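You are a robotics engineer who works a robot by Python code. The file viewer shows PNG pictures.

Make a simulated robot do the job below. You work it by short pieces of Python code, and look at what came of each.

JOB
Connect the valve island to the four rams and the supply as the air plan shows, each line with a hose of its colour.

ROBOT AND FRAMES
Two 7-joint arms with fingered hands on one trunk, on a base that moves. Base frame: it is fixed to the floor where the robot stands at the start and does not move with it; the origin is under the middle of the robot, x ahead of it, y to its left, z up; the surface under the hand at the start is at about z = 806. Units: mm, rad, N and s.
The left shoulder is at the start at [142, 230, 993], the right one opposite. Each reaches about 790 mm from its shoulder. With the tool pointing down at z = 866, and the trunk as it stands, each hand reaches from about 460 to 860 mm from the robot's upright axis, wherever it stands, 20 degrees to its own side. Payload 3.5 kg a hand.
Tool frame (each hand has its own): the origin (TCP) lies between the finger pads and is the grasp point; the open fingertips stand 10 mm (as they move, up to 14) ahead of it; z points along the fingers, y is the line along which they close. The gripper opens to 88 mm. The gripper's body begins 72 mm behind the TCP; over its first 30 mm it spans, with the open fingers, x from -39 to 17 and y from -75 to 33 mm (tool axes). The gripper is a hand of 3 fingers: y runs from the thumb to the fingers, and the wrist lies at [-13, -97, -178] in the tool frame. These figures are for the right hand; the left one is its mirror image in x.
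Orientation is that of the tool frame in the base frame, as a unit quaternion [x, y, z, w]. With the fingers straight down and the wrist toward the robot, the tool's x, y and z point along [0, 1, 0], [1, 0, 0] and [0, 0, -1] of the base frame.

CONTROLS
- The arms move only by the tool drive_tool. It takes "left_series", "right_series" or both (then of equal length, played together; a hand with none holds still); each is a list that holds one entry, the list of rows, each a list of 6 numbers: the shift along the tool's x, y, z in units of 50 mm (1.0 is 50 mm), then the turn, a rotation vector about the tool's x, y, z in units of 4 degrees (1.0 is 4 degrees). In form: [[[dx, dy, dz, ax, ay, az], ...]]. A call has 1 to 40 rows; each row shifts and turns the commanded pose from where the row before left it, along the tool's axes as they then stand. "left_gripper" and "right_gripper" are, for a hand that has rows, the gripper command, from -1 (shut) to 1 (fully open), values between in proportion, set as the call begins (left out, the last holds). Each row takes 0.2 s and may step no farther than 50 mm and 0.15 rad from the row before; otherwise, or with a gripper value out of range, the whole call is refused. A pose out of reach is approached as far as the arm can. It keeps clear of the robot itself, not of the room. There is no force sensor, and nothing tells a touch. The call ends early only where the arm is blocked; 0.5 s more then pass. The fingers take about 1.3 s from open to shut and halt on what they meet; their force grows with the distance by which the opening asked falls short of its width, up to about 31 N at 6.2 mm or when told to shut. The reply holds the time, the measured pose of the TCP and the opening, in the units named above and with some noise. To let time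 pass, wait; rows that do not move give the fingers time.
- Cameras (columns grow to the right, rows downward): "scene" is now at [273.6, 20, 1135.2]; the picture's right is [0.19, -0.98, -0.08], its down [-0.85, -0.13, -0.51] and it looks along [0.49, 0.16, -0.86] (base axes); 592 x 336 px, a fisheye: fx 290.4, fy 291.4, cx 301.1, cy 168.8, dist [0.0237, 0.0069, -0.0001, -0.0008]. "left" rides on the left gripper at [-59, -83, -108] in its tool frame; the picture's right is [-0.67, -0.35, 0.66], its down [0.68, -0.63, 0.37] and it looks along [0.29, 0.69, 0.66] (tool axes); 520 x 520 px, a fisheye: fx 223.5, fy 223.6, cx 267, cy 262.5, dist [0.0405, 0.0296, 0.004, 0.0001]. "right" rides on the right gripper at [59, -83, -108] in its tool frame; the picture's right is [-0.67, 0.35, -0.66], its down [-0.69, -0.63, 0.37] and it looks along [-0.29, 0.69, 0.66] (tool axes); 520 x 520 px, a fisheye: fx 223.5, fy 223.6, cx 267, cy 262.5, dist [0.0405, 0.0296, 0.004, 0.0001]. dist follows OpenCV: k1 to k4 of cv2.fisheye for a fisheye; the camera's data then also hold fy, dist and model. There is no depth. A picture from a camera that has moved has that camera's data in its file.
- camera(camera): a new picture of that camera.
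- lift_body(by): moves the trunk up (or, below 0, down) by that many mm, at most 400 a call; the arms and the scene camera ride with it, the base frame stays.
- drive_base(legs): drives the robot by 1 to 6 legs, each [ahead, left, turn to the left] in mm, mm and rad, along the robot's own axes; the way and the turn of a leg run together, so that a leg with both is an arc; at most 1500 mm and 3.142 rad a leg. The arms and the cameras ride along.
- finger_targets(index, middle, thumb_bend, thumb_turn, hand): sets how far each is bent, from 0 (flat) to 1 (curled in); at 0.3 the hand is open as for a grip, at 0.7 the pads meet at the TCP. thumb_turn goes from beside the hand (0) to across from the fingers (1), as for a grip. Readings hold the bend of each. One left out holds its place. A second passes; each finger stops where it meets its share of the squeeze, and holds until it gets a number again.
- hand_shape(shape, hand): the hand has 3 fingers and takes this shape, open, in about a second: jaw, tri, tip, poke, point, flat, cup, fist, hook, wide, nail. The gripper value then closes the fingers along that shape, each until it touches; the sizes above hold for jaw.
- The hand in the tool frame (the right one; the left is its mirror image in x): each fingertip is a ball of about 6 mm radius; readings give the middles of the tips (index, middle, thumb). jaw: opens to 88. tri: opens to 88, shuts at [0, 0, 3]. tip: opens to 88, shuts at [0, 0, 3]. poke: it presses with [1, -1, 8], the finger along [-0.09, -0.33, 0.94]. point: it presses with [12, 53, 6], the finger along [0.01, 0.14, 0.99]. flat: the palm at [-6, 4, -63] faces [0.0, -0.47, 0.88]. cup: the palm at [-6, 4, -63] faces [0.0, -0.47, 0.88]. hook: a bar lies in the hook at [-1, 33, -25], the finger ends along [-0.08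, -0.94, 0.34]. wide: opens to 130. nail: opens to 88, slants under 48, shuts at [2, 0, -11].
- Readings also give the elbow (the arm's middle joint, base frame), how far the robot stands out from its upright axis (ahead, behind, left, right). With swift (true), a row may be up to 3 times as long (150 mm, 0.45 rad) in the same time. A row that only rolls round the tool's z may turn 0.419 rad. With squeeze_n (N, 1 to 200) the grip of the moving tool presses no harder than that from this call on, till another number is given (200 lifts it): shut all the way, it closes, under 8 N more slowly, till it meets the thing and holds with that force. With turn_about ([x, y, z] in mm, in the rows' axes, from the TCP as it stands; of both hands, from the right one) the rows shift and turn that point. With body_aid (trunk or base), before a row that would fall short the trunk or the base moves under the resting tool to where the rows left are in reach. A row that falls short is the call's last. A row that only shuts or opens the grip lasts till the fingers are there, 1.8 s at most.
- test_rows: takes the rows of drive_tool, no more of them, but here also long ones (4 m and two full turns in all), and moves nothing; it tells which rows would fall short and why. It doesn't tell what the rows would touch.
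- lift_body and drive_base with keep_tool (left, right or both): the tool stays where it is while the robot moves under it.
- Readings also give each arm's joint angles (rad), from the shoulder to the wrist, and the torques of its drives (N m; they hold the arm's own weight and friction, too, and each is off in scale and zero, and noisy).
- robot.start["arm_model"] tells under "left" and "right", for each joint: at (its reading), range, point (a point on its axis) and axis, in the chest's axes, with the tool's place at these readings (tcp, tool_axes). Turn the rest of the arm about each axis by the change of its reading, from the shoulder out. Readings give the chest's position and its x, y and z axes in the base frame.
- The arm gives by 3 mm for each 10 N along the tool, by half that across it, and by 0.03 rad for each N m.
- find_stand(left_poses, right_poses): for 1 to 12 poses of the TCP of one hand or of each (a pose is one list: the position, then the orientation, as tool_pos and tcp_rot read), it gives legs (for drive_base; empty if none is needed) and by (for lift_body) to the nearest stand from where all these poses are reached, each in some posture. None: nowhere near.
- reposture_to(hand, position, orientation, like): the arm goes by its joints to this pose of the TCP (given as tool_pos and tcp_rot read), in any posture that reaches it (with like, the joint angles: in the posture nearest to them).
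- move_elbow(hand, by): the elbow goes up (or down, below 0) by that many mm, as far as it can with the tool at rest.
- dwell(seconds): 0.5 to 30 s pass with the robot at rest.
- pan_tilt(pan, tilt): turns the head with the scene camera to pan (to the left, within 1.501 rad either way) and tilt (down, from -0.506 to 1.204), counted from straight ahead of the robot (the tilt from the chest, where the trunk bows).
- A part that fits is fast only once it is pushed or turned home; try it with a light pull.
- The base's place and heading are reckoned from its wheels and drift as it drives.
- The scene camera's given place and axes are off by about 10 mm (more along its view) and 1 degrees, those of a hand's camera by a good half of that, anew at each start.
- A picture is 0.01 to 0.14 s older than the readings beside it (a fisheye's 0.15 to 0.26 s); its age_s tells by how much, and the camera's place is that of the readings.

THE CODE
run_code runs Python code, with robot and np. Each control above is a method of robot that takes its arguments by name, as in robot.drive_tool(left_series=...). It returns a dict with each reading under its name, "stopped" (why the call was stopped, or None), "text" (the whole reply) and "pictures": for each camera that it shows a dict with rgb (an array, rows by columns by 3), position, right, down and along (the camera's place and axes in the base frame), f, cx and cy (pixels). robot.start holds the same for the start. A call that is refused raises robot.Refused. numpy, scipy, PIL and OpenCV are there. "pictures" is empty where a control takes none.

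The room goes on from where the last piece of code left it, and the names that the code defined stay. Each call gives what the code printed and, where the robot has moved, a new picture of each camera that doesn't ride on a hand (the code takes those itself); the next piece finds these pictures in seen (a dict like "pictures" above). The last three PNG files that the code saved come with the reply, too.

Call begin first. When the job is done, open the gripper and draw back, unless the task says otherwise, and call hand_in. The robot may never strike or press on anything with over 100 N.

Request:
begin()

```text
The code runs in /workdir/runs/start0.
clock: 0.0
left_tool_pos: [469.6, 173.9, 1106.8]
left_tcp_rot: [0.707, 0.707, 0.0, 0.0]
left_grip_width: 87.8
left_shape: jaw
left_bend: [0.3, 0.3, 0.3, 0.97]
left_fingertips: [[-5.7, 49.9, 1.5], [8.7, 49.9, 3.0], [0.0, -50.1, 1.6]]
left_joint angles: [2.501, 1.384, -1.126, 1.969, 2.555, -2.239, 1.976]
left_joint torques: [7.2, -1.09, 4.25, -1.56, -0.3, -0.01, 0.03]
left_elbow: [299.3, 430.8, 1154.2]
right_tool_pos: [537.3, -219.0, 1081.4]
right_tcp_rot: [0.707, 0.707, -0.001, 0.0]
right_grip_width: 87.4
right_shape: jaw
right_bend: [0.3, 0.3, 0.3, 0.97]
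right_fingertips: [[4.6, 49.6, 2.4], [-9.3, 50.0, 2.5], [-0.1, -50.2, 1.8]]
right_joint angles: [2.389, 1.445, -1.208, 1.852, -2.173, 2.021, -2.855]
right_joint torques: [9.73, -0.18, 5.33, -1.32, -0.1, -0.36, 0.14]
right_elbow: [301.1, -445.4, 1135.3]
trunk travel left (down, up): [-75.0, 380.0]
robot x, y, heading: [1.7, 1.4, -0.001]
stands out: [601.0, 244.0, 497.0, 513.0]
chest position: [86.1, 0.2, 979.3]
chest axes: [[0.9281, 0.0, -0.3722], [0.0, 1.0, 0.0001], [0.3722, -0.0001, 0.9281]]
head pan, tilt: [0.208, 0.661]
at 0 s; pictures: scene
```

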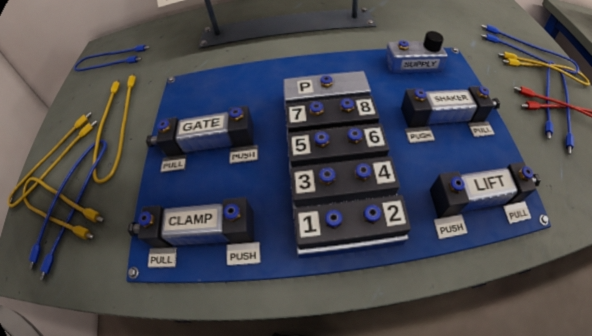

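```python
import numpy as np, cv2, json
from PIL import Image
print(robot.start.keys())
print({k:v for k,v in robot.start['pictures']['scene'].items() if k!='rgb'})
print(robot.start['arm_model'])
def save(p,name,scale=2):
    im=Image.fromarray(p['rgb']); im=im.resize((int(im.width*scale),int(im.height*scale)),Image.LANCZOS); im.save(name)
save(robot.start['pictures']['scene'],'s0.png',2.5)
r=robot.pan_tilt(pan=0.0,tilt=0.1)
print(r['text'])
save(r['pictures']['scene'],'s1.png',2.5)
```

```text
dict_keys(['stopped', 'text', 'clock', 'left_tool_pos', 'left_tcp_rot', 'left_grip_width', 'left_shape', 'left_bend', 'left_fingertips', 'left_joint angles', 'left_joint torques', 'left_elbow', 'right_tool_pos', 'right_tcp_rot', 'right_grip_width', 'right_shape', 'right_bend', 'right_fingertips', 'right_joint angles', 'right_joint torques', 'right_elbow', 'trunk travel left (down, up)', 'robot x, y, heading', 'stands out', 'chest position', 'chest axes', 'head pan, tilt', 'pictures', 'arm_model'])
{'position': array([ 273.6,   20. , 1135.2]), 'right': array([ 0.1909, -0.9786, -0.0767]), 'down': array([-0.8515, -0.1262, -0.5089]), 'along': array([ 0.4883,  0.1624, -0.8574]), 'f': 290.4, 'cx': 301.1, 'cy': 168.8, 'fy': 291.4, 'dist': array([ 0.0237,  0.0069, -0.0001, -0.0008]), 'model': 'fisheye', 'age_s': 0.196}
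{'left': {'at': [2.50158, 1.3837, -1.12626, 1.96925, 2.55586, -2.23838, 1.97536], 'range': [[-1.15192, 2.96706], [-0.40143, 2.56563], [-2.56563, 2.56563], [0.03491, 2.51327], [-2.86234, 2.86234], [-2.86234, 2.86234], [-3.00197, 3.00197]], 'point': [[35.3, 173.1, 0.0], [47.0, 229.9, 34.3], [72.0, 296.2, 90.4], [134.1, 431.4, 242.4], [143.9, 361.1, 306.9], [146.0, 186.0, 391.3], [193.2, 186.0, 363.0]], 'axis': [[0.0013, -0.9554, -0.2954], [-0.8047, -0.1764, 0.5669], [-0.2768, -0.7333, -0.621], [0.9523, -0.1231, -0.2791], [-0.0108, 0.9008, -0.4341], [-0.8386, 0.34, -0.4257], [-0.8576, -0.0001, 0.5143]], 'slides': [False, False, False, False, False, False, False], 'tcp': [302.5, 173.3, 262.8], 'tool_axes': [[-0.0006, 1.0, -0.0008], [0.9269, 0.0008, 0.3754], [0.3754, -0.0005, -0.9269]]}, 'right': {'at': [2.38848, 1.44548, -1.20777, 1.85179, -2.17276, 2.02057, -2.85536], 'range': [[-1.15192, 2.96706], [-0.40143, 2.56563], [-2.56563, 2.56563], [0.03491, 2.51327], [-2.86234, 2.86234], [-2.86234, 2.86234], [-3.00197, 3.00197]], 'point': [[35.3, -172.9, 0.0], [48.7, -230.1, 33.0], [74.0, -300.7, 83.4], [142.2, -447.3, 221.6], [173.5, -389.4, 291.3], [218.3, -230.7, 394.4], [265.4, -230.8, 366.1]], 'axis': [[-0.0014, -0.9553, 0.2956], [0.7325, -0.2022, -0.65], [0.2796, -0.7813, 0.5581], [-0.9052, -0.0207, 0.4245], [0.23, 0.8161, 0.5302], [0.3038, 0.8306, -0.4668], [0.8576, -0.0005, -0.5143]], 'slides': [False, False, False, False, False, False, False], 'tcp': [374.8, -218.1, 265.9], 'tool_axes': [[0.0007, 1.0, 0.0002], [0.9269, -0.0007, 0.3754], [0.3754, -0.0001, -0.9269]]}}
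clock: 1.4
left_tool_pos: [469.9, 173.6, 1106.3]
left_tcp_rot: [0.707, 0.707, 0.0, 0.0]
left_grip_width: 87.8
left_shape: jaw
left_bend: [0.3, 0.3, 0.3, 0.97]
left_fingertips: [[-5.7, 49.9, 1.5], [8.7, 49.9, 3.0], [0.0, -50.1, 1.6]]
left_joint angles: [2.499, 1.382, -1.126, 1.969, 2.555, -2.238, 1.976]
left_joint torques: [7.29, -1.13, 4.15, -1.55, -0.3, 0.01, 0.02]
left_elbow: [299.7, 431.7, 1152.4]
right_tool_pos: [537.4, -218.7, 1081.2]
right_tcp_rot: [0.707, 0.707, -0.001, 0.0]
right_grip_width: 87.4
right_shape: jaw
right_bend: [0.3, 0.3, 0.3, 0.97]
right_fingertips: [[4.6, 49.6, 2.4], [-9.3, 50.0, 2.5], [-0.1, -50.2, 1.8]]
right_joint angles: [2.388, 1.445, -1.208, 1.852, -2.173, 2.021, -2.855]
right_joint torques: [9.69, -0.11, 5.35, -1.21, -0.1, -0.39, 0.15]
right_elbow: [301.1, -445.4, 1135.3]
trunk travel left (down, up): [-75.0, 380.0]
robot x, y, heading: [1.7, 1.4, -0.001]
stands out: [601.0, 244.0, 497.0, 513.0]
chest position: [86.1, 0.2, 979.3]
chest axes: [[0.9281, 0.0, -0.3723], [0.0, 1.0, 0.0001], [0.3723, -0.0001, 0.9281]]
head pan, tilt: [0.0, 0.101]
Traceback (most recent call last):
  File "code1", line 12, in <module>
    save(r['pictures']['scene'],'s1.png',2.5)
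         ~~~~~~~~~~~~~^^^^^^^^^
KeyError: 'scene'
at 1 s; pictures: scene, s0.png
```

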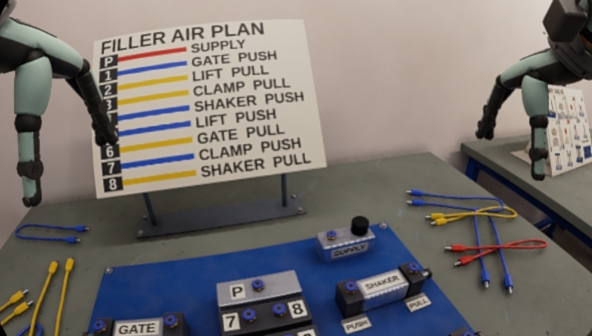

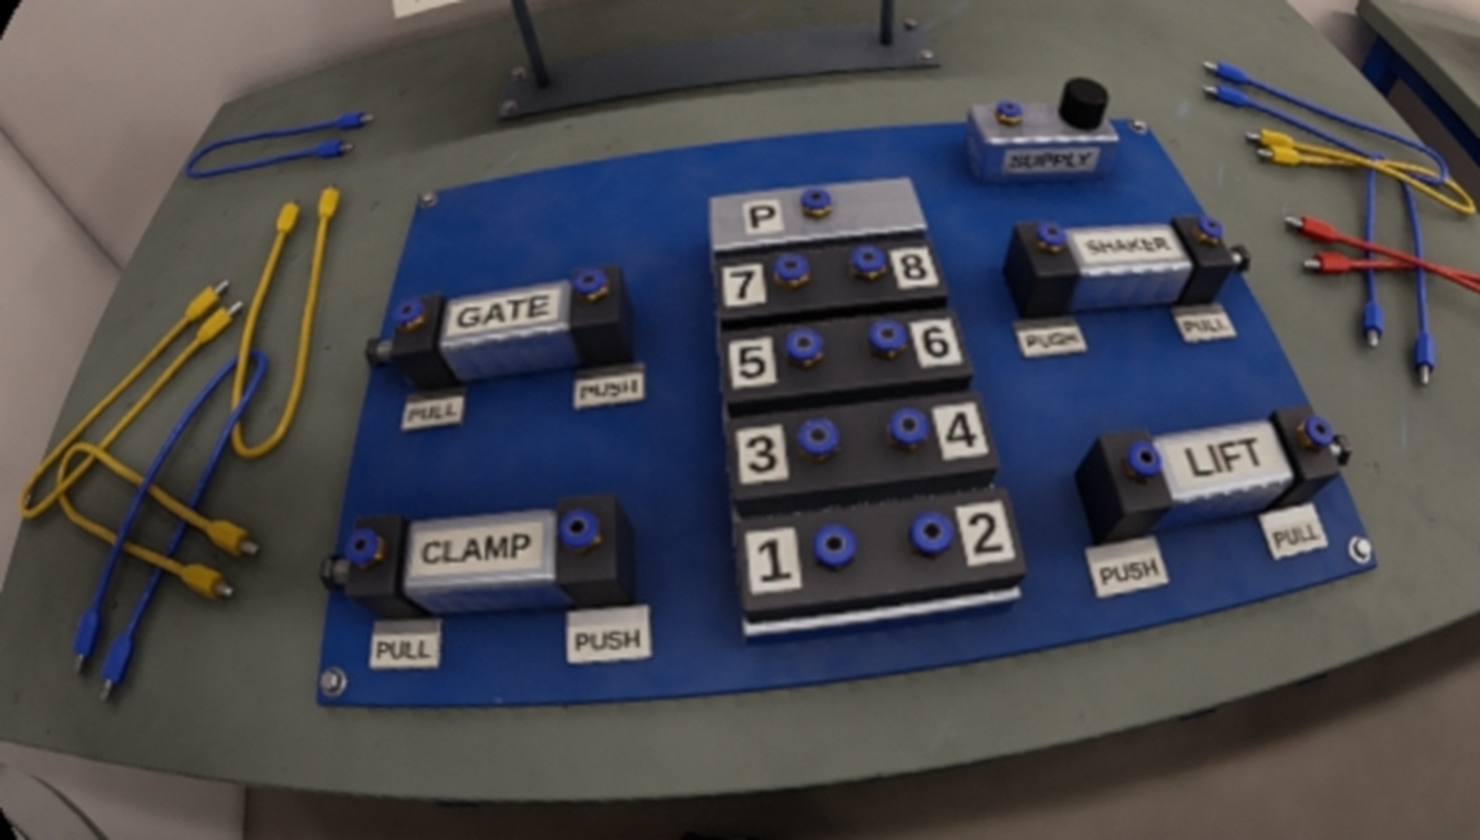

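```python
from scipy.spatial.transform import Rotation as Rot
import pickle,time
PICS={}
def cam(c,name=None,scale=2,sv=True):
    r=robot.camera(camera=c)
    p=r['pictures'][c]
    if name:
        PICS[name]=p
        if sv: save(p,name+'.png',scale)
    return p
p=cam('scene','plan',2.5)
print({k:v for k,v in p.items() if k!='rgb'})
p=cam('left','l0');print({k:v for k,v in p.items() if k!='rgb'})
p=cam('right','r0');print({k:v for k,v in p.items() if k!='rgb'})
```

```text
{'position': array([ 3.057e+02, -2.000e-01,  1.186e+03]), 'right': array([ 0.e+00, -1.e+00, -1.e-04]), 'down': array([-4.637e-01,  1.000e-04, -8.860e-01]), 'along': array([ 8.860e-01,  1.000e-04, -4.637e-01]), 'f': 290.4, 'cx': 301.1, 'cy': 168.8, 'fy': 291.4, 'dist': array([ 0.0237,  0.0069, -0.0001, -0.0008]), 'model': 'fisheye', 'age_s': 0.194}
{'position': array([ 385.9,  114.3, 1213.2]), 'right': array([-0.3496, -0.6698, -0.6552]), 'down': array([-0.6311,  0.6851, -0.3637]), 'along': array([ 0.6924,  0.2863, -0.6622]), 'f': 223.5, 'cx': 267.0, 'cy': 262.5, 'fy': 223.6, 'dist': array([0.0405, 0.0296, 0.004 , 0.0001]), 'model': 'fisheye', 'age_s': 0.179}
{'position': array([ 454.7, -158. , 1190. ]), 'right': array([ 0.3502, -0.6696,  0.6549]), 'down': array([-0.6301, -0.6858, -0.3643]), 'along': array([ 0.6931, -0.2851, -0.6621]), 'f': 223.5, 'cx': 267.0, 'cy': 262.5, 'fy': 223.6, 'dist': array([0.0405, 0.0296, 0.004 , 0.0001]), 'model': 'fisheye', 'age_s': 0.186}
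at 1 s; pictures: plan.png, l0.png, r0.png
```

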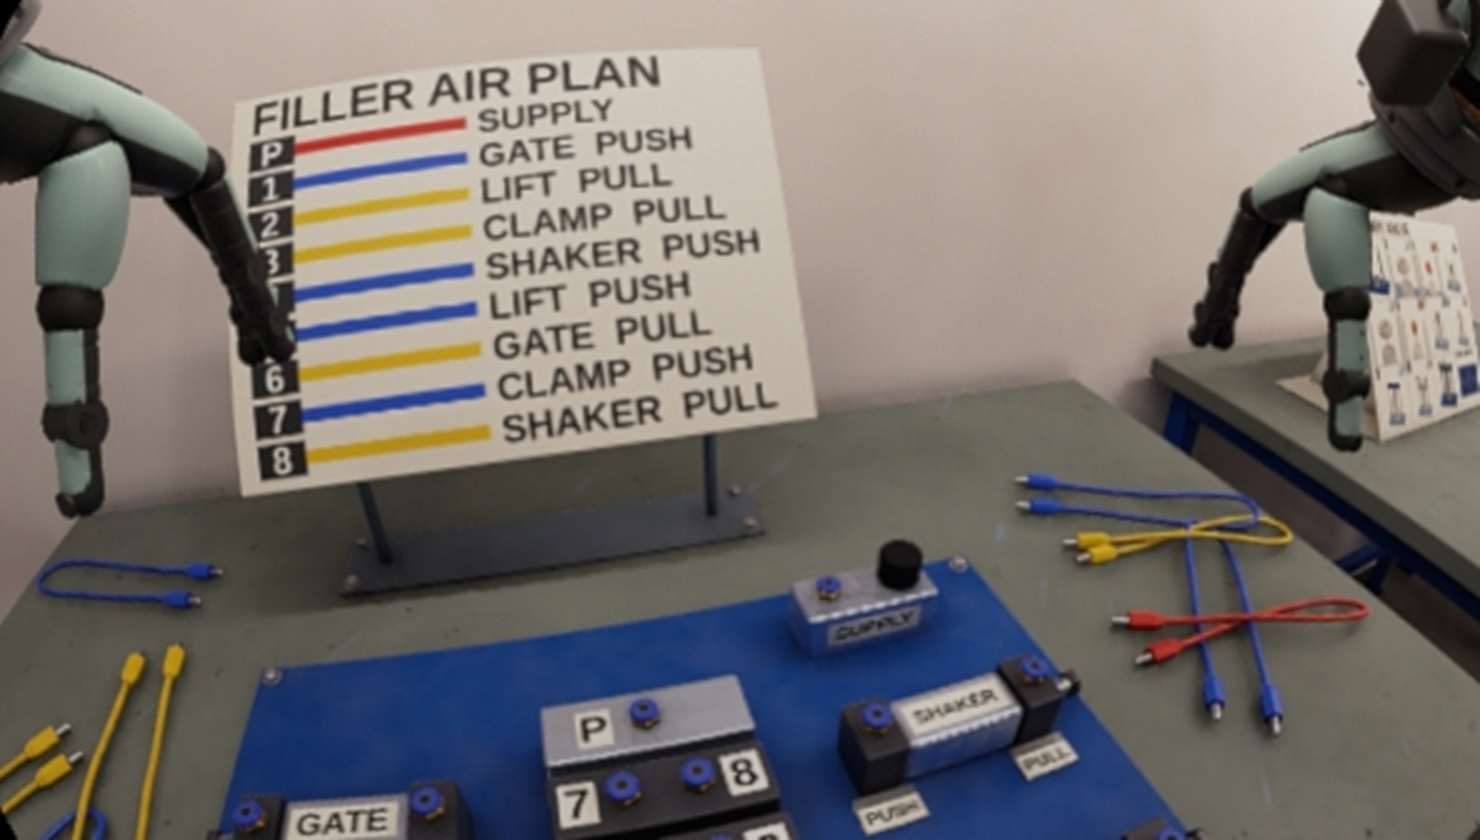

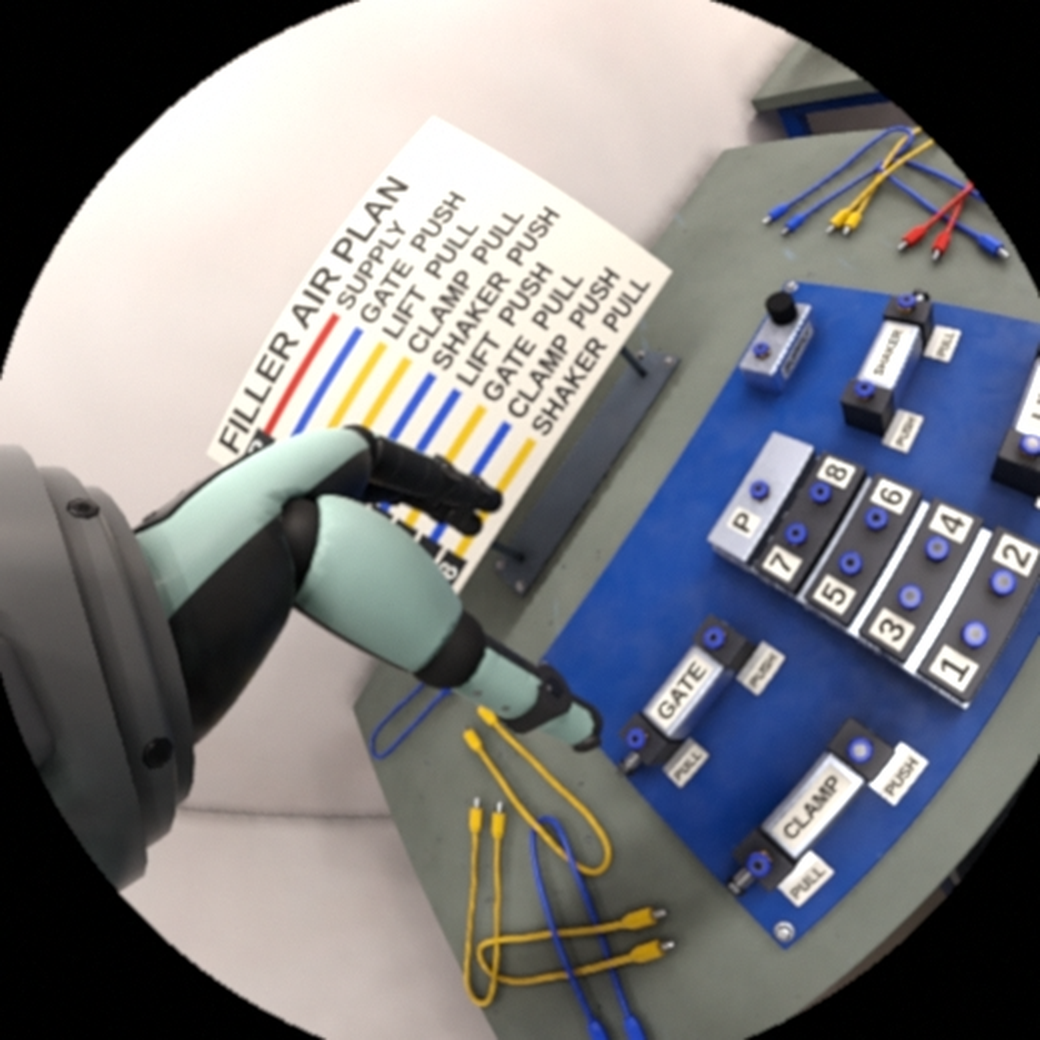

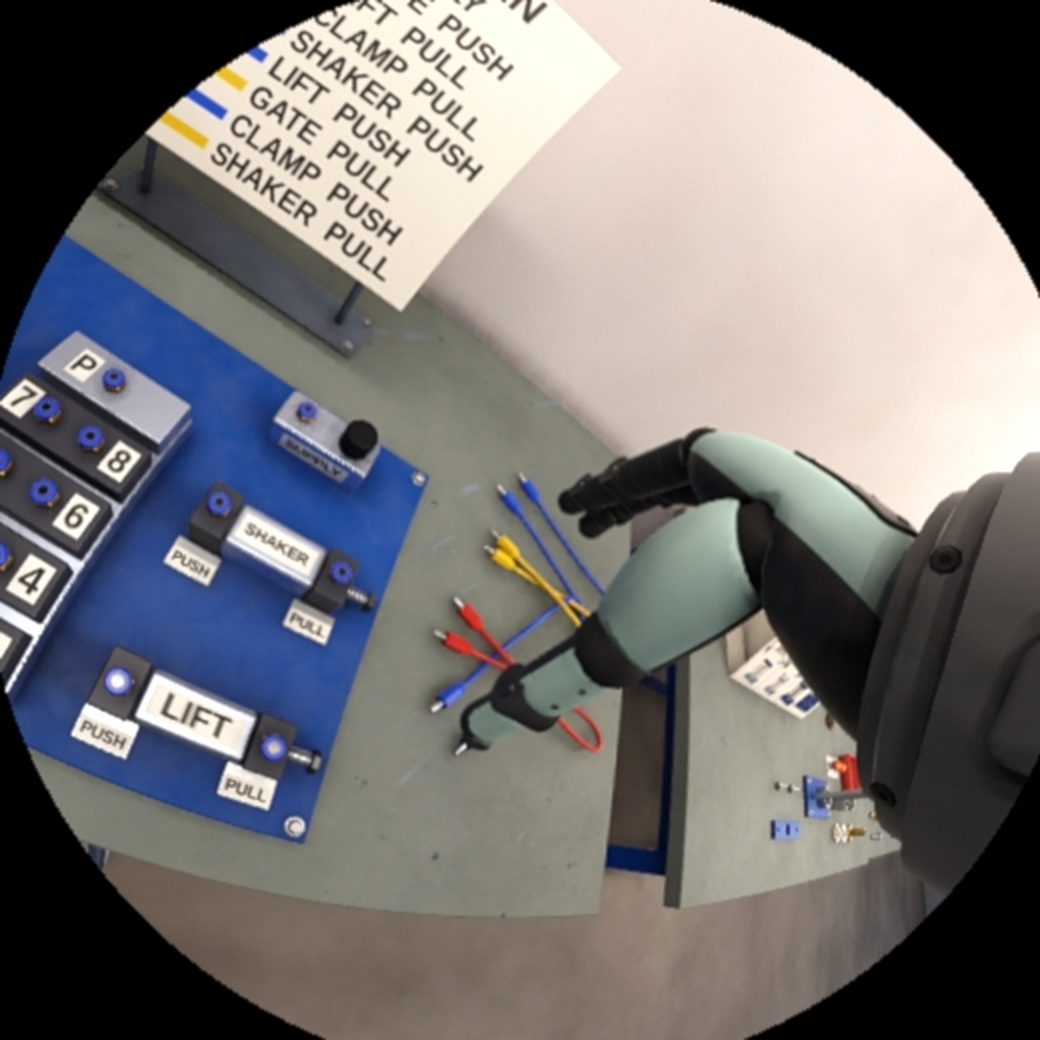

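```python
def ray(p,u,v):
    x=(u-p['cx'])/p['f']; y=(v-p['cy'])/p['fy']
    td=np.hypot(x,y); k=p['dist']; t=td
    for i in range(20):
        t2=t*t
        f=t*(1+k[0]*t2+k[1]*t2**2+k[2]*t2**3+k[3]*t2**4)-td
        df=1+3*k[0]*t2+5*k[1]*t2**2+7*k[2]*t2**3+9*k[3]*t2**4
        t-=f/df
    s=np.sin(t)/td if td>1e-9 else 1
    d=p['right']*x*s+p['down']*y*s+p['along']*np.cos(t)
    return d/np.linalg.norm(d)
def proj(p,X):
    X=np.asarray(X,float); d=X-p['position']
    x=d@p['right'];y=d@p['down'];z=d@p['along']
    r=np.hypot(x,y); t=np.arctan2(r,z); k=p['dist'];t2=t*t
    td=t*(1+k[0]*t2+k[1]*t2**2+k[2]*t2**3+k[3]*t2**4)
    s=td/np.maximum(r,1e-9)
    return np.stack([p['cx']+p['f']*x*s,p['cy']+p['fy']*y*s],-1)
def onz(p,u,v,z):
    d=ray(p,u,v); return p['position']+d*(z-p['position'][2])/d[2]
def tri(obs):
    A=np.zeros((3,3));b=np.zeros(3)
    for p,u,v in obs:
        d=ray(p,u,v);M=np.eye(3)-np.outer(d,d);A+=M;b+=M@p['position']
    X=np.linalg.solve(A,b)
    return X,[np.round(proj(p,X)-[u,v],1) for p,u,v in obs]
def ortho(p,x0,x1,y0,y1,z,res=0.5,name=None,grid=50):
    # top view: up = +x, left=+y
    xs=np.arange(x1,x0,-res);ys=np.arange(y1,y0,-res)
    G=np.stack([np.repeat(xs[:,None],len(ys),1),np.repeat(ys[None,:],len(xs),0),np.full((len(xs),len(ys)),z)],-1)
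    uv=proj(p,G).astype(np.float32)
    im=cv2.remap(p['rgb'],uv[...,0],uv[...,1],cv2.INTER_CUBIC)
    if grid:
        ov=im.copy()
        for x in np.arange(np.ceil(x0/grid)*grid,x1,grid):
            r=int(round((x1-x)/res));cv2.line(ov,(0,r),(im.shape[1],r),(255,255,255),1)
        for y in np.arange(np.ceil(y0/grid)*grid,y1,grid):
            c=int(round((y1-y)/res));cv2.line(ov,(c,0),(c,im.shape[0]),(255,255,255),1)
        im=cv2.addWeighted(ov,0.25,im,0.75,0)
        for x in np.arange(np.ceil(x0/grid)*grid,x1,grid):
            r=int(round((x1-x)/res));cv2.putText(im,str(int(x)),(2,r-2),0,0.45,(255,255,0),1)
        for y in np.arange(np.ceil(y0/grid)*grid,y1,grid):
            c=int(round((y1-y)/res));cv2.putText(im,str(int(y)),(c+2,12),0,0.45,(0,255,255),1)
    if name: Image.fromarray(im).save(name)
    return im
np.set_printoptions(precision=1,suppress=True,linewidth=150)
robot.pan_tilt(pan=0.9,tilt=0.6); p=cam('scene','sL',2.5)
robot.pan_tilt(pan=-0.7,tilt=0.5); p=cam('scene','sR',2.5)
robot.pan_tilt(pan=0,tilt=0.65); p=cam('scene','sC',2.5)
```

```text
at 7 s; pictures: scene, sL.png, sR.png, sC.png
```

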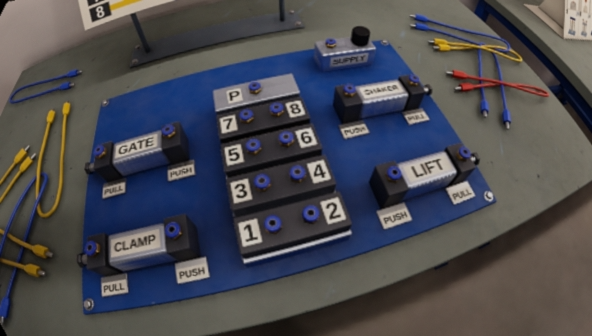

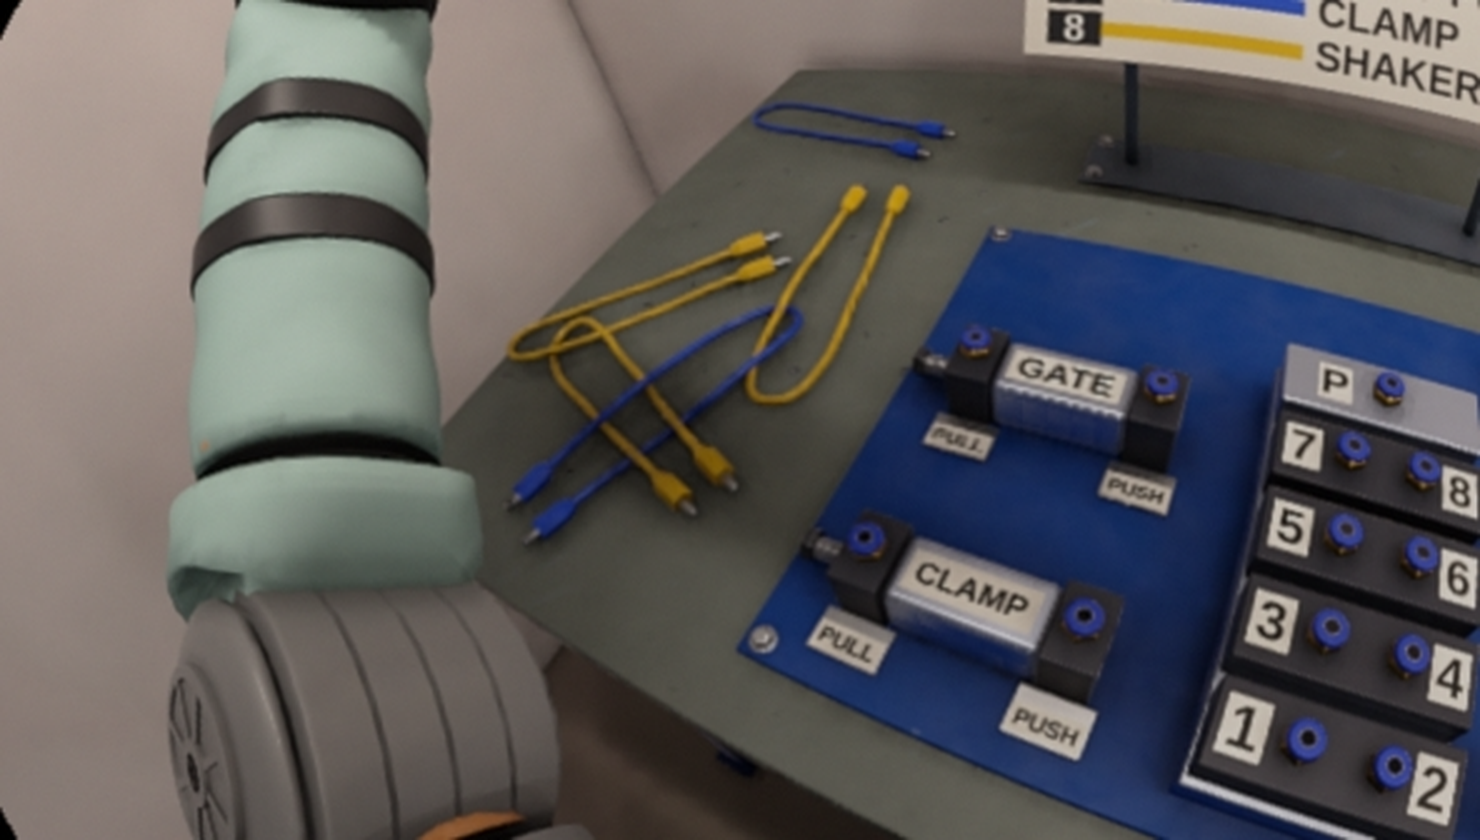

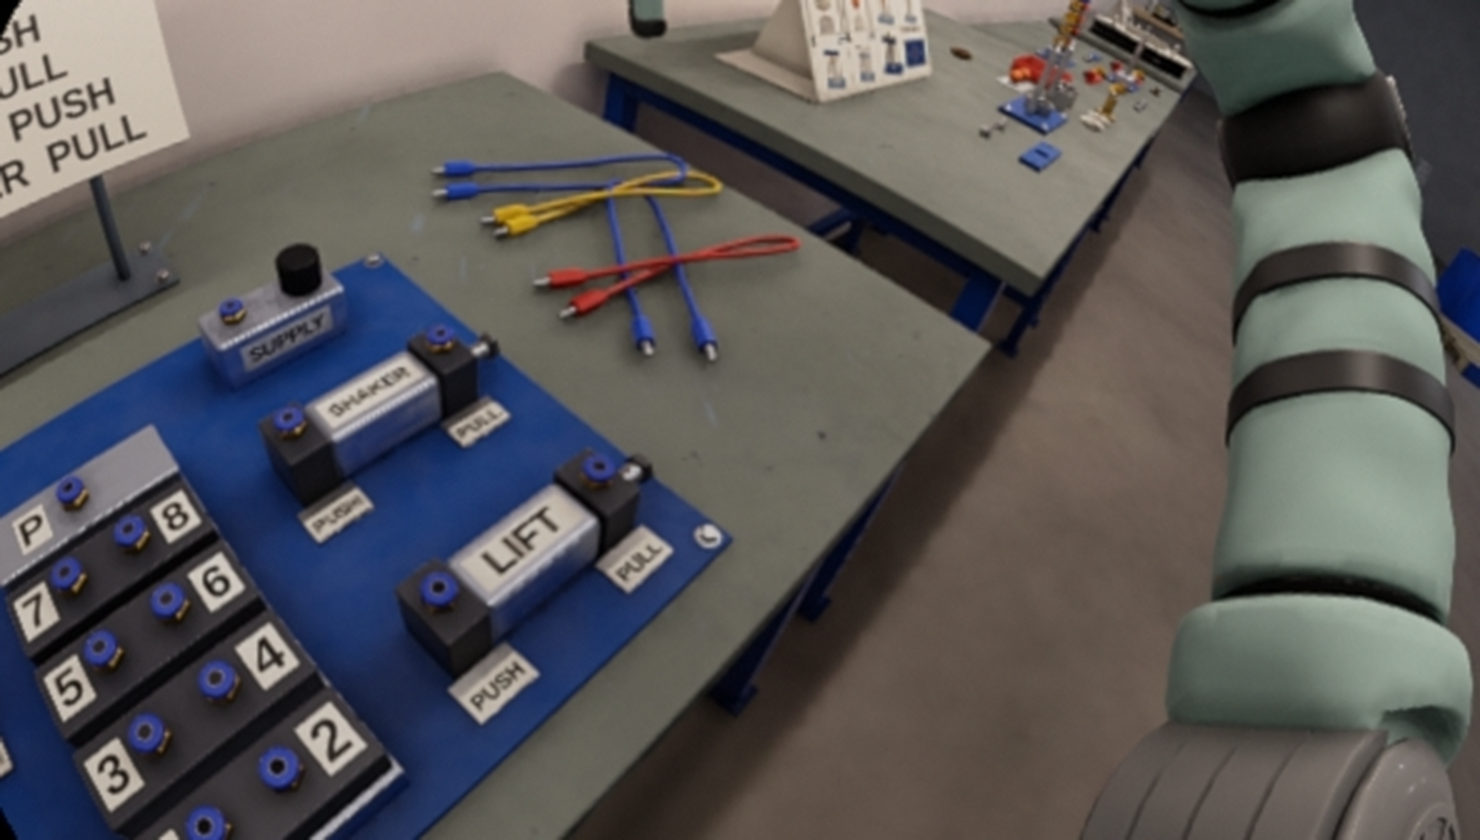

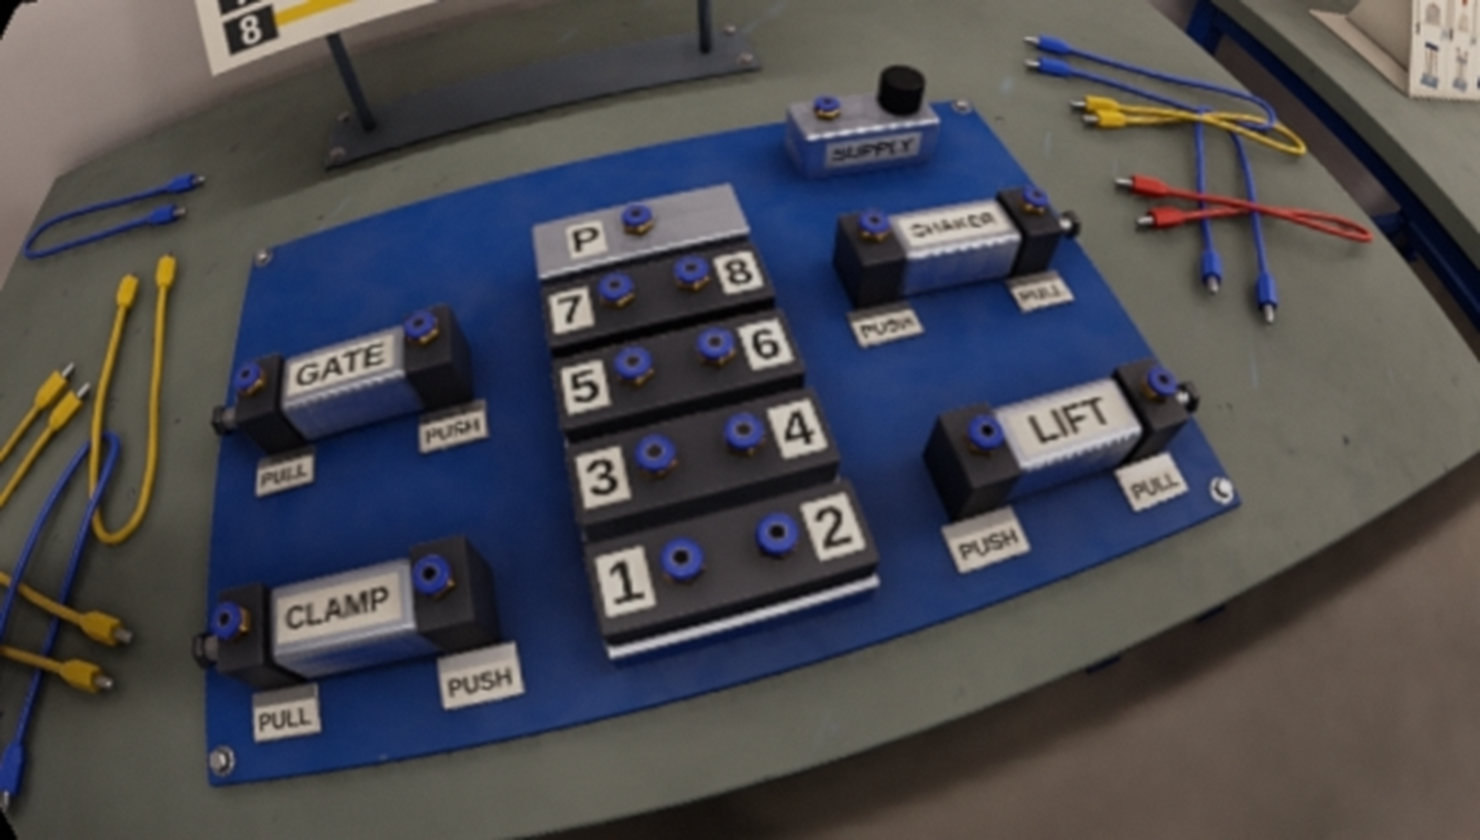

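```python
_=ortho(PICS['sL'],200,850,100,700,809,0.65,'oL.png')
_=ortho(PICS['sR'],300,950,-650,-50,809,0.65,'oR.png')
_=ortho(PICS['sC'],250,750,-350,400,860,0.65,'oC.png')
```

```text
at 7 s; pictures: oL.png, oR.png, oC.png
```

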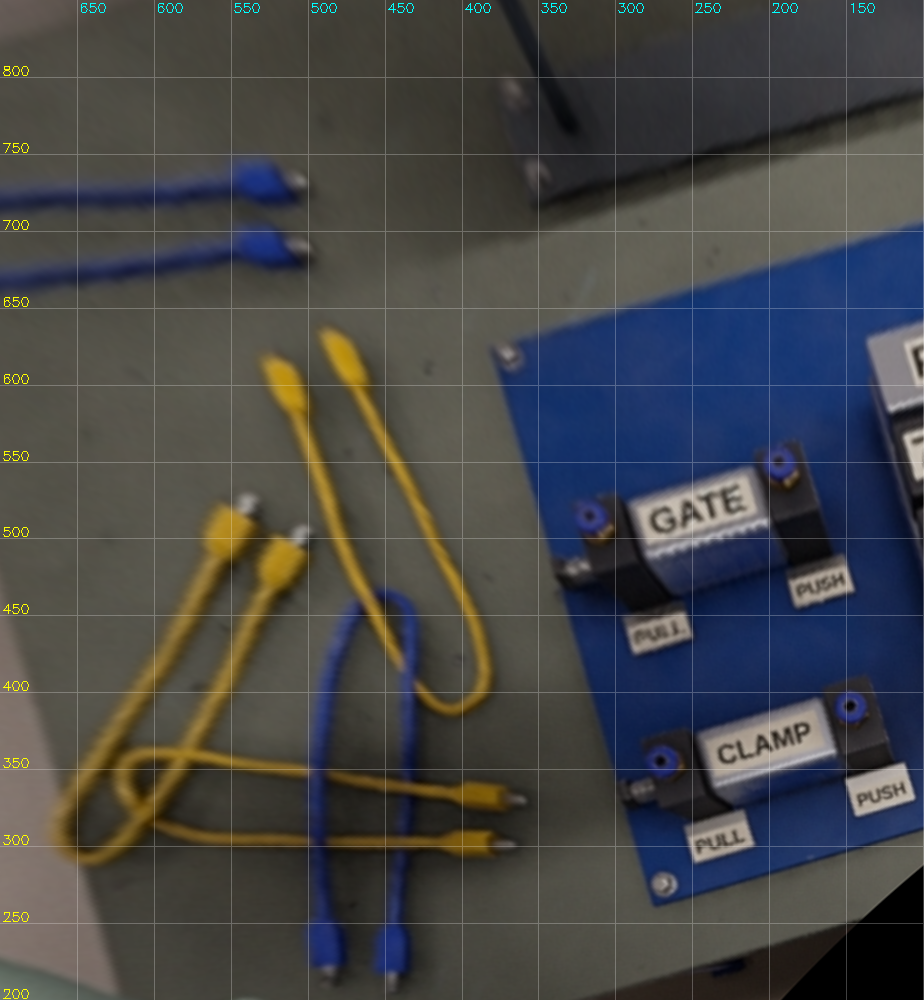

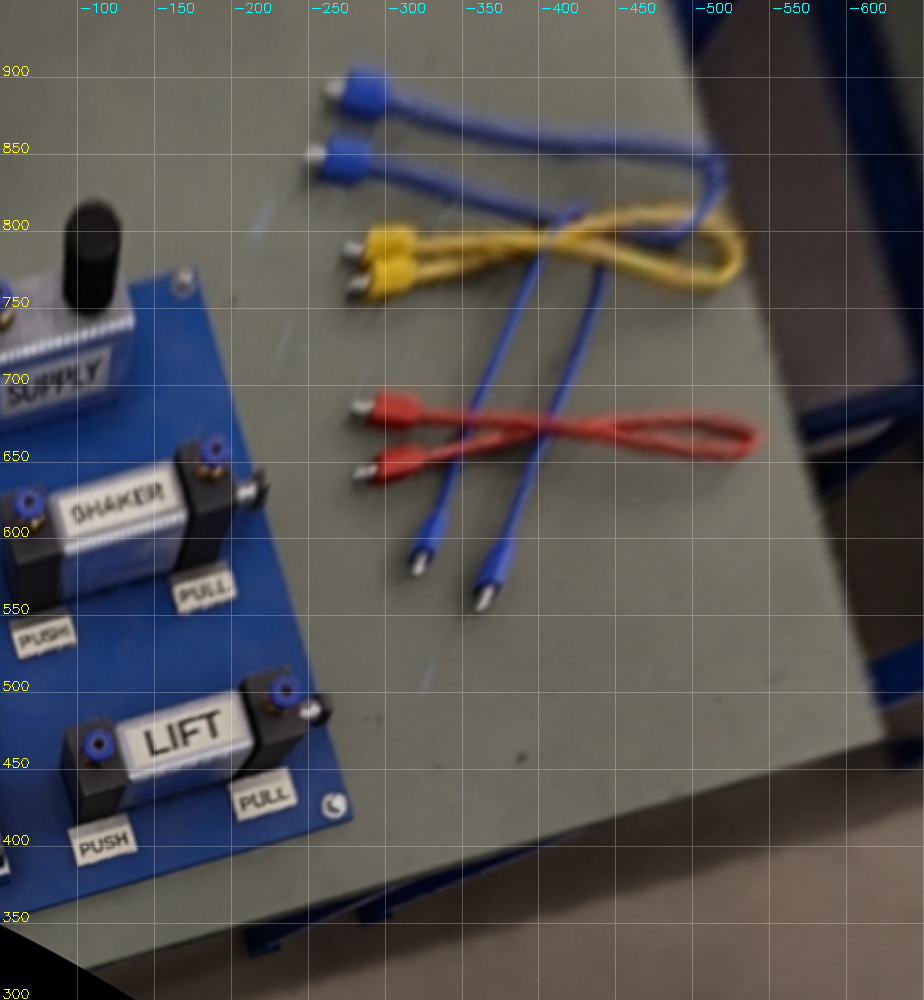

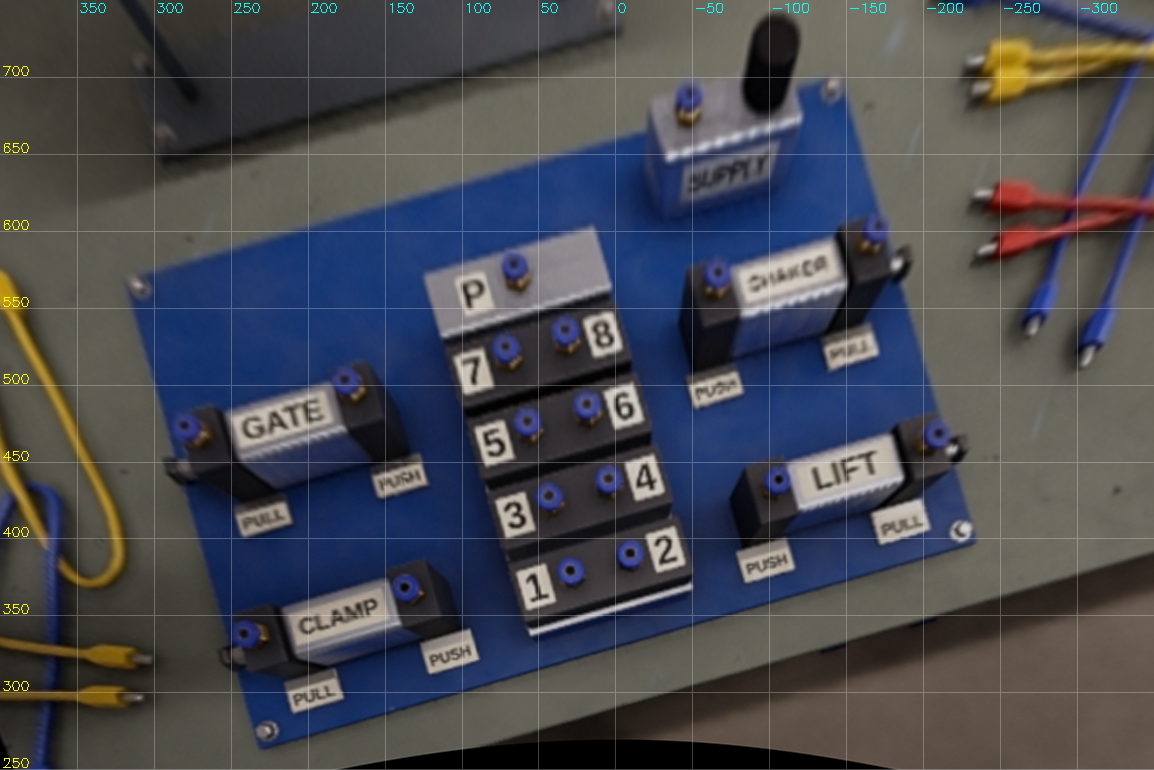

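```python
import os
print(os.cpu_count())
ST={}
def upd(r):
    for k,v in r.items():
        if k not in('text','pictures'): ST[k]=v
    if r.get('stopped'): print('STOPPED:',r['stopped'])
    return r
def cam(c,name=None,scale=2,sv=True):
    r=upd(robot.camera(camera=c))
    p=r['pictures'][c]; p['cam']=c; p['st']=dict(ST)
    if name:
        PICS[name]=p
        if sv: save(p,name+'.png',scale)
    return p
r=robot.camera(camera='left'); print(r.keys()); print(r['text'])
r=robot.dwell(seconds=0.5); upd(r); print({k:(type(v),v) for k,v in r.items() if k in('left_tool_pos','left_tcp_rot','chest axes')})
for i in range(4):
    r=robot.camera(camera='left'); p=r['pictures']['left']; print(r.get('left_tool_pos'),r.get('left_tcp_rot'),p['position'],p['along'].tolist())
```

```text
2
dict_keys(['stopped', 'text', 'taken', 'pictures'])
taken
{'left_tool_pos': (<class 'list'>, [470.0, 174.0, 1106.7]), 'left_tcp_rot': (<class 'list'>, [0.707, 0.707, 0.0, 0.0]), 'chest axes': (<class 'list'>, [[0.9281, 0.0, -0.3722], [0.0, 1.0, 0.0001], [0.3722, -0.0001, 0.9281]])}
None None [ 384.8  115.  1215.2] [0.692, 0.2869, -0.6624]
None None [ 384.8  115.  1215.2] [0.692, 0.2869, -0.6624]
None None [ 384.8  115.  1215.2] [0.692, 0.2869, -0.6624]
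None None [ 384.8  115.  1215.2] [0.692, 0.2869, -0.6624]
at 7 s; pictures: scene
```

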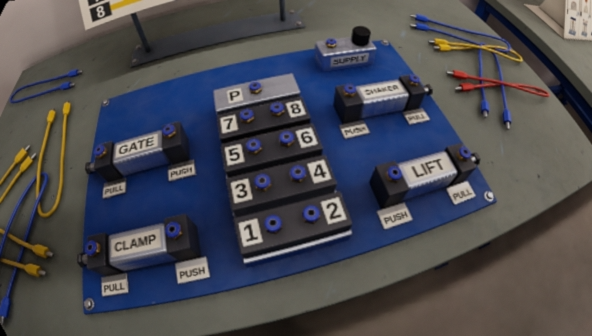

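```python
A=[]
for i in range(8):
    r=upd(robot.dwell(seconds=0.5)); p=robot.camera(camera='left')['pictures']['left']
    A.append(list(r['left_tool_pos'])+list(p['position'])+list(p['along']*1000)+list(np.array(r['left_joint angles'])*1000))
A=np.array(A);print(A);print(A.std(0))
PICS['l1']=p
a=cv2.cvtColor(PICS['l0']['rgb'],cv2.COLOR_RGB2GRAY).astype(np.float32);b=cv2.cvtColor(p['rgb'],cv2.COLOR_RGB2GRAY).astype(np.float32)
print(cv2.phaseCorrelate(a[200:400,330:500],b[200:400,330:500]))
```

```text
[[  470.    174.   1106.7   384.8   115.   1215.2   692.    286.9  -662.4  2501.   1384.  -1126.   1967.   2555.  -2238.   1974. ]
 [  470.    174.   1106.7   384.8   115.   1215.2   692.    286.9  -662.4  2501.   1384.  -1126.   1967.   2555.  -2238.   1974. ]
 [  470.    174.   1106.7   384.8   115.   1215.2   692.    286.9  -662.4  2501.   1384.  -1126.   1967.   2555.  -2238.   1974. ]
 [  470.    174.   1106.7   384.8   115.   1215.2   692.    286.9  -662.5  2501.   1384.  -1126.   1967.   2555.  -2238.   1974. ]
 [  470.    174.   1106.7   384.8   115.   1215.2   692.    286.9  -662.4  2501.   1384.  -1126.   1967.   2555.  -2238.   1974. ]
 [  470.    174.   1106.7   384.8   115.   1215.2   692.    286.9  -662.4  2501.   1384.  -1126.   1967.   2555.  -2238.   1974. ]
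 [  470.    174.   1106.7   384.8   115.   1215.2   692.    286.9  -662.4  2501.   1384.  -1126.   1967.   2555.  -2238.   1974. ]
 [  470.    174.   1106.7   384.8   115.   1215.2   692.    286.9  -662.4  2501.   1384.  -1126.   1967.   2555.  -2238.   1974. ]]
[0. 0. 0. 0. 0. 0. 0. 0. 0. 0. 0. 0. 0. 0. 0. 0.]
((0.21303637816794208, -0.10043854405142838), 1.0192127997080485)
at 11 s; pictures: scene
```

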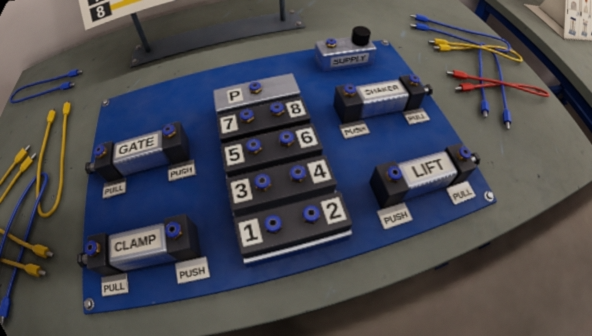

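```python
from scipy.optimize import least_squares
from scipy.spatial.transform import Slerp
AM=robot.start['arm_model']
def pose(h):
    return np.array(ST[h+'_tool_pos'],float),Rot.from_quat(ST[h+'_tcp_rot']).as_matrix()
def rv(w): return cv2.Rodrigues(np.asarray(w,float).reshape(3,1))[0]
def lg(R): return Rot.from_matrix(R).as_rotvec()
def Rz(a): return rv([0,0,a])
def Ry(a): return rv([0,a,0])
def Rx(a): return rv([a,0,0])
D=np.radians
def unit(v): v=np.asarray(v,float); return v/np.linalg.norm(v)
def chest():
    C=np.array(ST['chest axes']).T; u,s,vt=np.linalg.svd(C); return np.array(ST['chest position'],float),u@vt
def fk(h,q,ch=None,full=False):
    m=AM[h]; c,C=ch if ch is not None else chest()
    R=C.copy();t=c.copy();pts=[];axs=[]
    for i in range(7):
        a=unit(m['axis'][i]);pt=np.array(m['point'][i])
        pts.append(R@pt+t);axs.append(R@a)
        Ri=rv(a*(q[i]-m['at'][i]))
        t=t+R@(pt-Ri@pt);R=R@Ri
    P=R@np.array(m['tcp'])+t;T=R@np.array(m['tool_axes']).T
    if full: return P,T,np.array(pts),np.array(axs)
    return P,T
def ik(h,P,T,q0,ch=None,it=60,margin=0.05):
    rg=np.array(AM[h]['range']);lo=rg[:,0]+margin;hi=rg[:,1]-margin
    q=np.clip(np.array(q0,float),lo,hi)
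    for i in range(it):
        p,R,pts,axs=fk(h,q,ch,True)
        e=np.r_[(P-p)/300,cv2.Rodrigues(T@R.T)[0].ravel()]
        if np.linalg.norm(e)<1e-3:break
        J=np.vstack([np.cross(axs,p-pts).T/300,axs.T])
        for k in range(2):
            dq=J.T@np.linalg.solve(J@J.T+0.003*np.eye(6),e)
            bad=((q<=lo)&(dq<0))|((q>=hi)&(dq>0))
            if not bad.any():break
            J[:,bad]=0
        dq*=min(1,0.4/np.abs(dq).max())
        q=np.clip(q+dq,lo,hi)
    return q,np.linalg.norm(e)
def rows_between(p0,R0,p1,R1,step=35,astep=0.13,nmin=1):
    w=lg(R0.T@R1)
    n=int(max(nmin,np.ceil(np.linalg.norm(p1-p0)/step),np.ceil(np.linalg.norm(w)/astep)))
    rows=[];R=R0.copy();dR=rv(w/n)
    for i in range(n):
        d=R.T@((p1-p0)/n)
        rows.append([float(x) for x in np.r_[d/50,(w/n)/D(4)]]);R=R@dR
    return rows
def drive(h,rows,grip=None,**kw):
    r=None
    for i in range(0,len(rows),40):
        a={h+'_series':[rows[i:i+40]]}
        if grip is not None and i==0:a[h+'_gripper']=float(grip)
        r=upd(robot.drive_tool(**a,**kw))
        if r['stopped']:break
    return r
def move(h,P=None,R=None,step=35,astep=0.13,grip=None,v=True,**kw):
    p0,R0=pose(h)
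    P=p0 if P is None else np.array(P,float);R=R0 if R is None else R
    r=drive(h,rows_between(p0,R0,P,R,step,astep),grip,**kw)
    p,Rn=pose(h)
    if v or np.linalg.norm(p-P)>4:print(h,'at',p,'err',p-P,'ang %.1f'%np.degrees(np.linalg.norm(lg(R.T@Rn))))
    return r
def shift(h,d,step=35,grip=None,**kw):
    p0,R0=pose(h)
    return drive(h,rows_between(p0,R0,p0+np.array(d,float),R0,step),grip,**kw)
def status():
    for k in ['clock','robot x, y, heading','chest position','trunk travel left (down, up)','stands out']:print(k,ST[k],end='; ')
    print()
    for h in('left','right'):
        print(h,ST[h+'_tool_pos'],ST[h+'_tcp_rot'],'w',ST[h+'_grip_width'],'q',ST[h+'_joint angles'],'el',ST[h+'_elbow'])
for h in('left','right'):
    print(fk(h,ST[h+'_joint angles'],full=True)[2],fk(h,ST[h+'_joint angles'])[0],pose(h)[0])
r=upd(robot.drive_base(legs=[[-60,-40,0.267]]));status()
r=upd(robot.lift_body(by=120));status();print(ST['chest axes'])
```

```text
[[ 118.9  173.3  966.2]
 [ 142.5  230.1  993.7]
 [ 186.6  296.4 1036.4]
 [ 300.8  431.7 1154.3]
 [ 334.   361.5 1210.6]
 [ 367.7  186.6 1288.5]
 [ 401.   186.6 1244.7]] [ 465.2  173.8 1111. ] [ 470.   174.  1106.7]
[[ 118.9 -172.7  966.1]
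 [ 143.6 -229.9  991.8]
 [ 185.9 -300.5 1029.1]
 [ 300.7 -447.  1132. ]
 [ 355.7 -389.1 1184.9]
 [ 435.7 -230.3 1263.8]
 [ 468.8 -230.5 1220. ]] [ 533.  -217.8 1086.2] [ 537.4 -218.7 1081.2]
clock 13.0; robot x, y, heading [-53.2, -46.8, 0.26]; chest position [28.9, -25.2, 978.8]; trunk travel left (down, up) [-75.0, 380.0]; stands out [602.0, 249.0, 497.0, 513.0]; 
left [355.4, 242.4, 1106.7] [0.609, 0.794, 0.0, -0.001] w 87.8 q [2.499, 1.384, -1.126, 1.967, 2.555, -2.238, 1.974] el [123.8, 446.0, 1154.6]
right [521.8, -118.3, 1081.7] [0.609, 0.793, -0.001, -0.001] w 87.5 q [2.388, 1.443, -1.208, 1.85, -2.173, 2.021, -2.855] el [349.8, -402.1, 1134.0]
clock 15.0; robot x, y, heading [-53.2, -46.7, 0.26]; chest position [-26.9, -41.1, 1117.1]; trunk travel left (down, up) [-195.0, 260.0]; stands out [604.0, 249.0, 488.0, 500.0]; 
left [356.2, 240.0, 1225.4] [0.608, 0.794, -0.002, -0.002] w 87.8 q [2.292, 1.318, -1.314, 1.876, 2.313, -1.93, 1.709] el [78.0, 425.9, 1306.3]
right [524.0, -119.1, 1199.2] [0.609, 0.793, -0.003, -0.002] w 87.5 q [2.126, 1.318, -1.297, 1.702, -2.121, 1.803, -2.824] el [311.4, -393.2, 1276.8]
[[0.9502, 0.2544, -0.18], [-0.2586, 0.966, 0.0002], [0.1739, 0.0464, 0.9837]]
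at 15 s; pictures: scene
```

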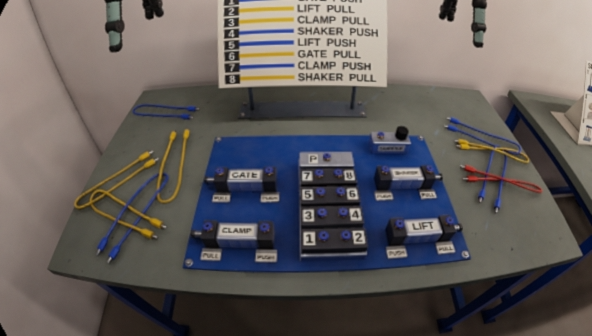

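```python
YAW=0.267
def Rtool(hdg,tilt=0,h='right',pitch=0):
    # y axis heading hdg; tilt>0: camera side up
    y=np.array([np.cos(hdg),np.sin(hdg),0]);z=np.array([0,0,-1.]);x=np.cross(y,z)
    R=np.stack([x,y,z],1)
    s=1 if h=='right' else -1
    return R@Rx(pitch)@Ry(s*tilt)
print(Rtool(0,D(45)))
def crop(p,X,half=40,scale=6,name=None):
    u,v=proj(p,X) if len(X)==3 else X
    M=np.array([[1/scale,0,u-half],[0,1/scale,v-half]])
    im=cv2.warpAffine(p['rgb'],M,(int(2*half*scale),int(2*half*scale)),flags=cv2.INTER_CUBIC|cv2.WARP_INVERSE_MAP)
    if name: Image.fromarray(im).save(name)
    return im
move('right',[640,-290,950],Rtool(YAW+0.2))
move('right',[660,-310,880],Rtool(YAW+0.2))
p=cam('right','r1');status()
```

```text
[[ 0.   1.   0. ]
 [ 0.7  0.   0.7]
 [ 0.7  0.  -0.7]]
right at [ 613.2 -250.3 1009. ] err [-26.8  39.7  59. ] ang 2.7
right at [ 615.  -255.5  997.1] err [-45.   54.5 117.1] ang 2.7
clock 18.7; robot x, y, heading [-53.2, -46.7, 0.26]; chest position [-27.3, -41.7, 1117.5]; trunk travel left (down, up) [-195.0, 260.0]; stands out [658.0, 249.0, 488.0, 553.0]; 
left [355.3, 239.9, 1226.5] [0.608, 0.794, -0.002, -0.002] w 87.8 q [2.292, 1.319, -1.312, 1.88, 2.311, -1.929, 1.71] el [72.9, 426.6, 1303.3]
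right [615.0, -255.5, 997.1] [0.544, 0.839, 0.004, 0.002] w 87.5 q [2.061, 1.52, -2.016, 1.63, -1.604, 0.78, -3.009] el [282.7, -450.2, 1242.0]
at 19 s; pictures: scene, r1.png
```

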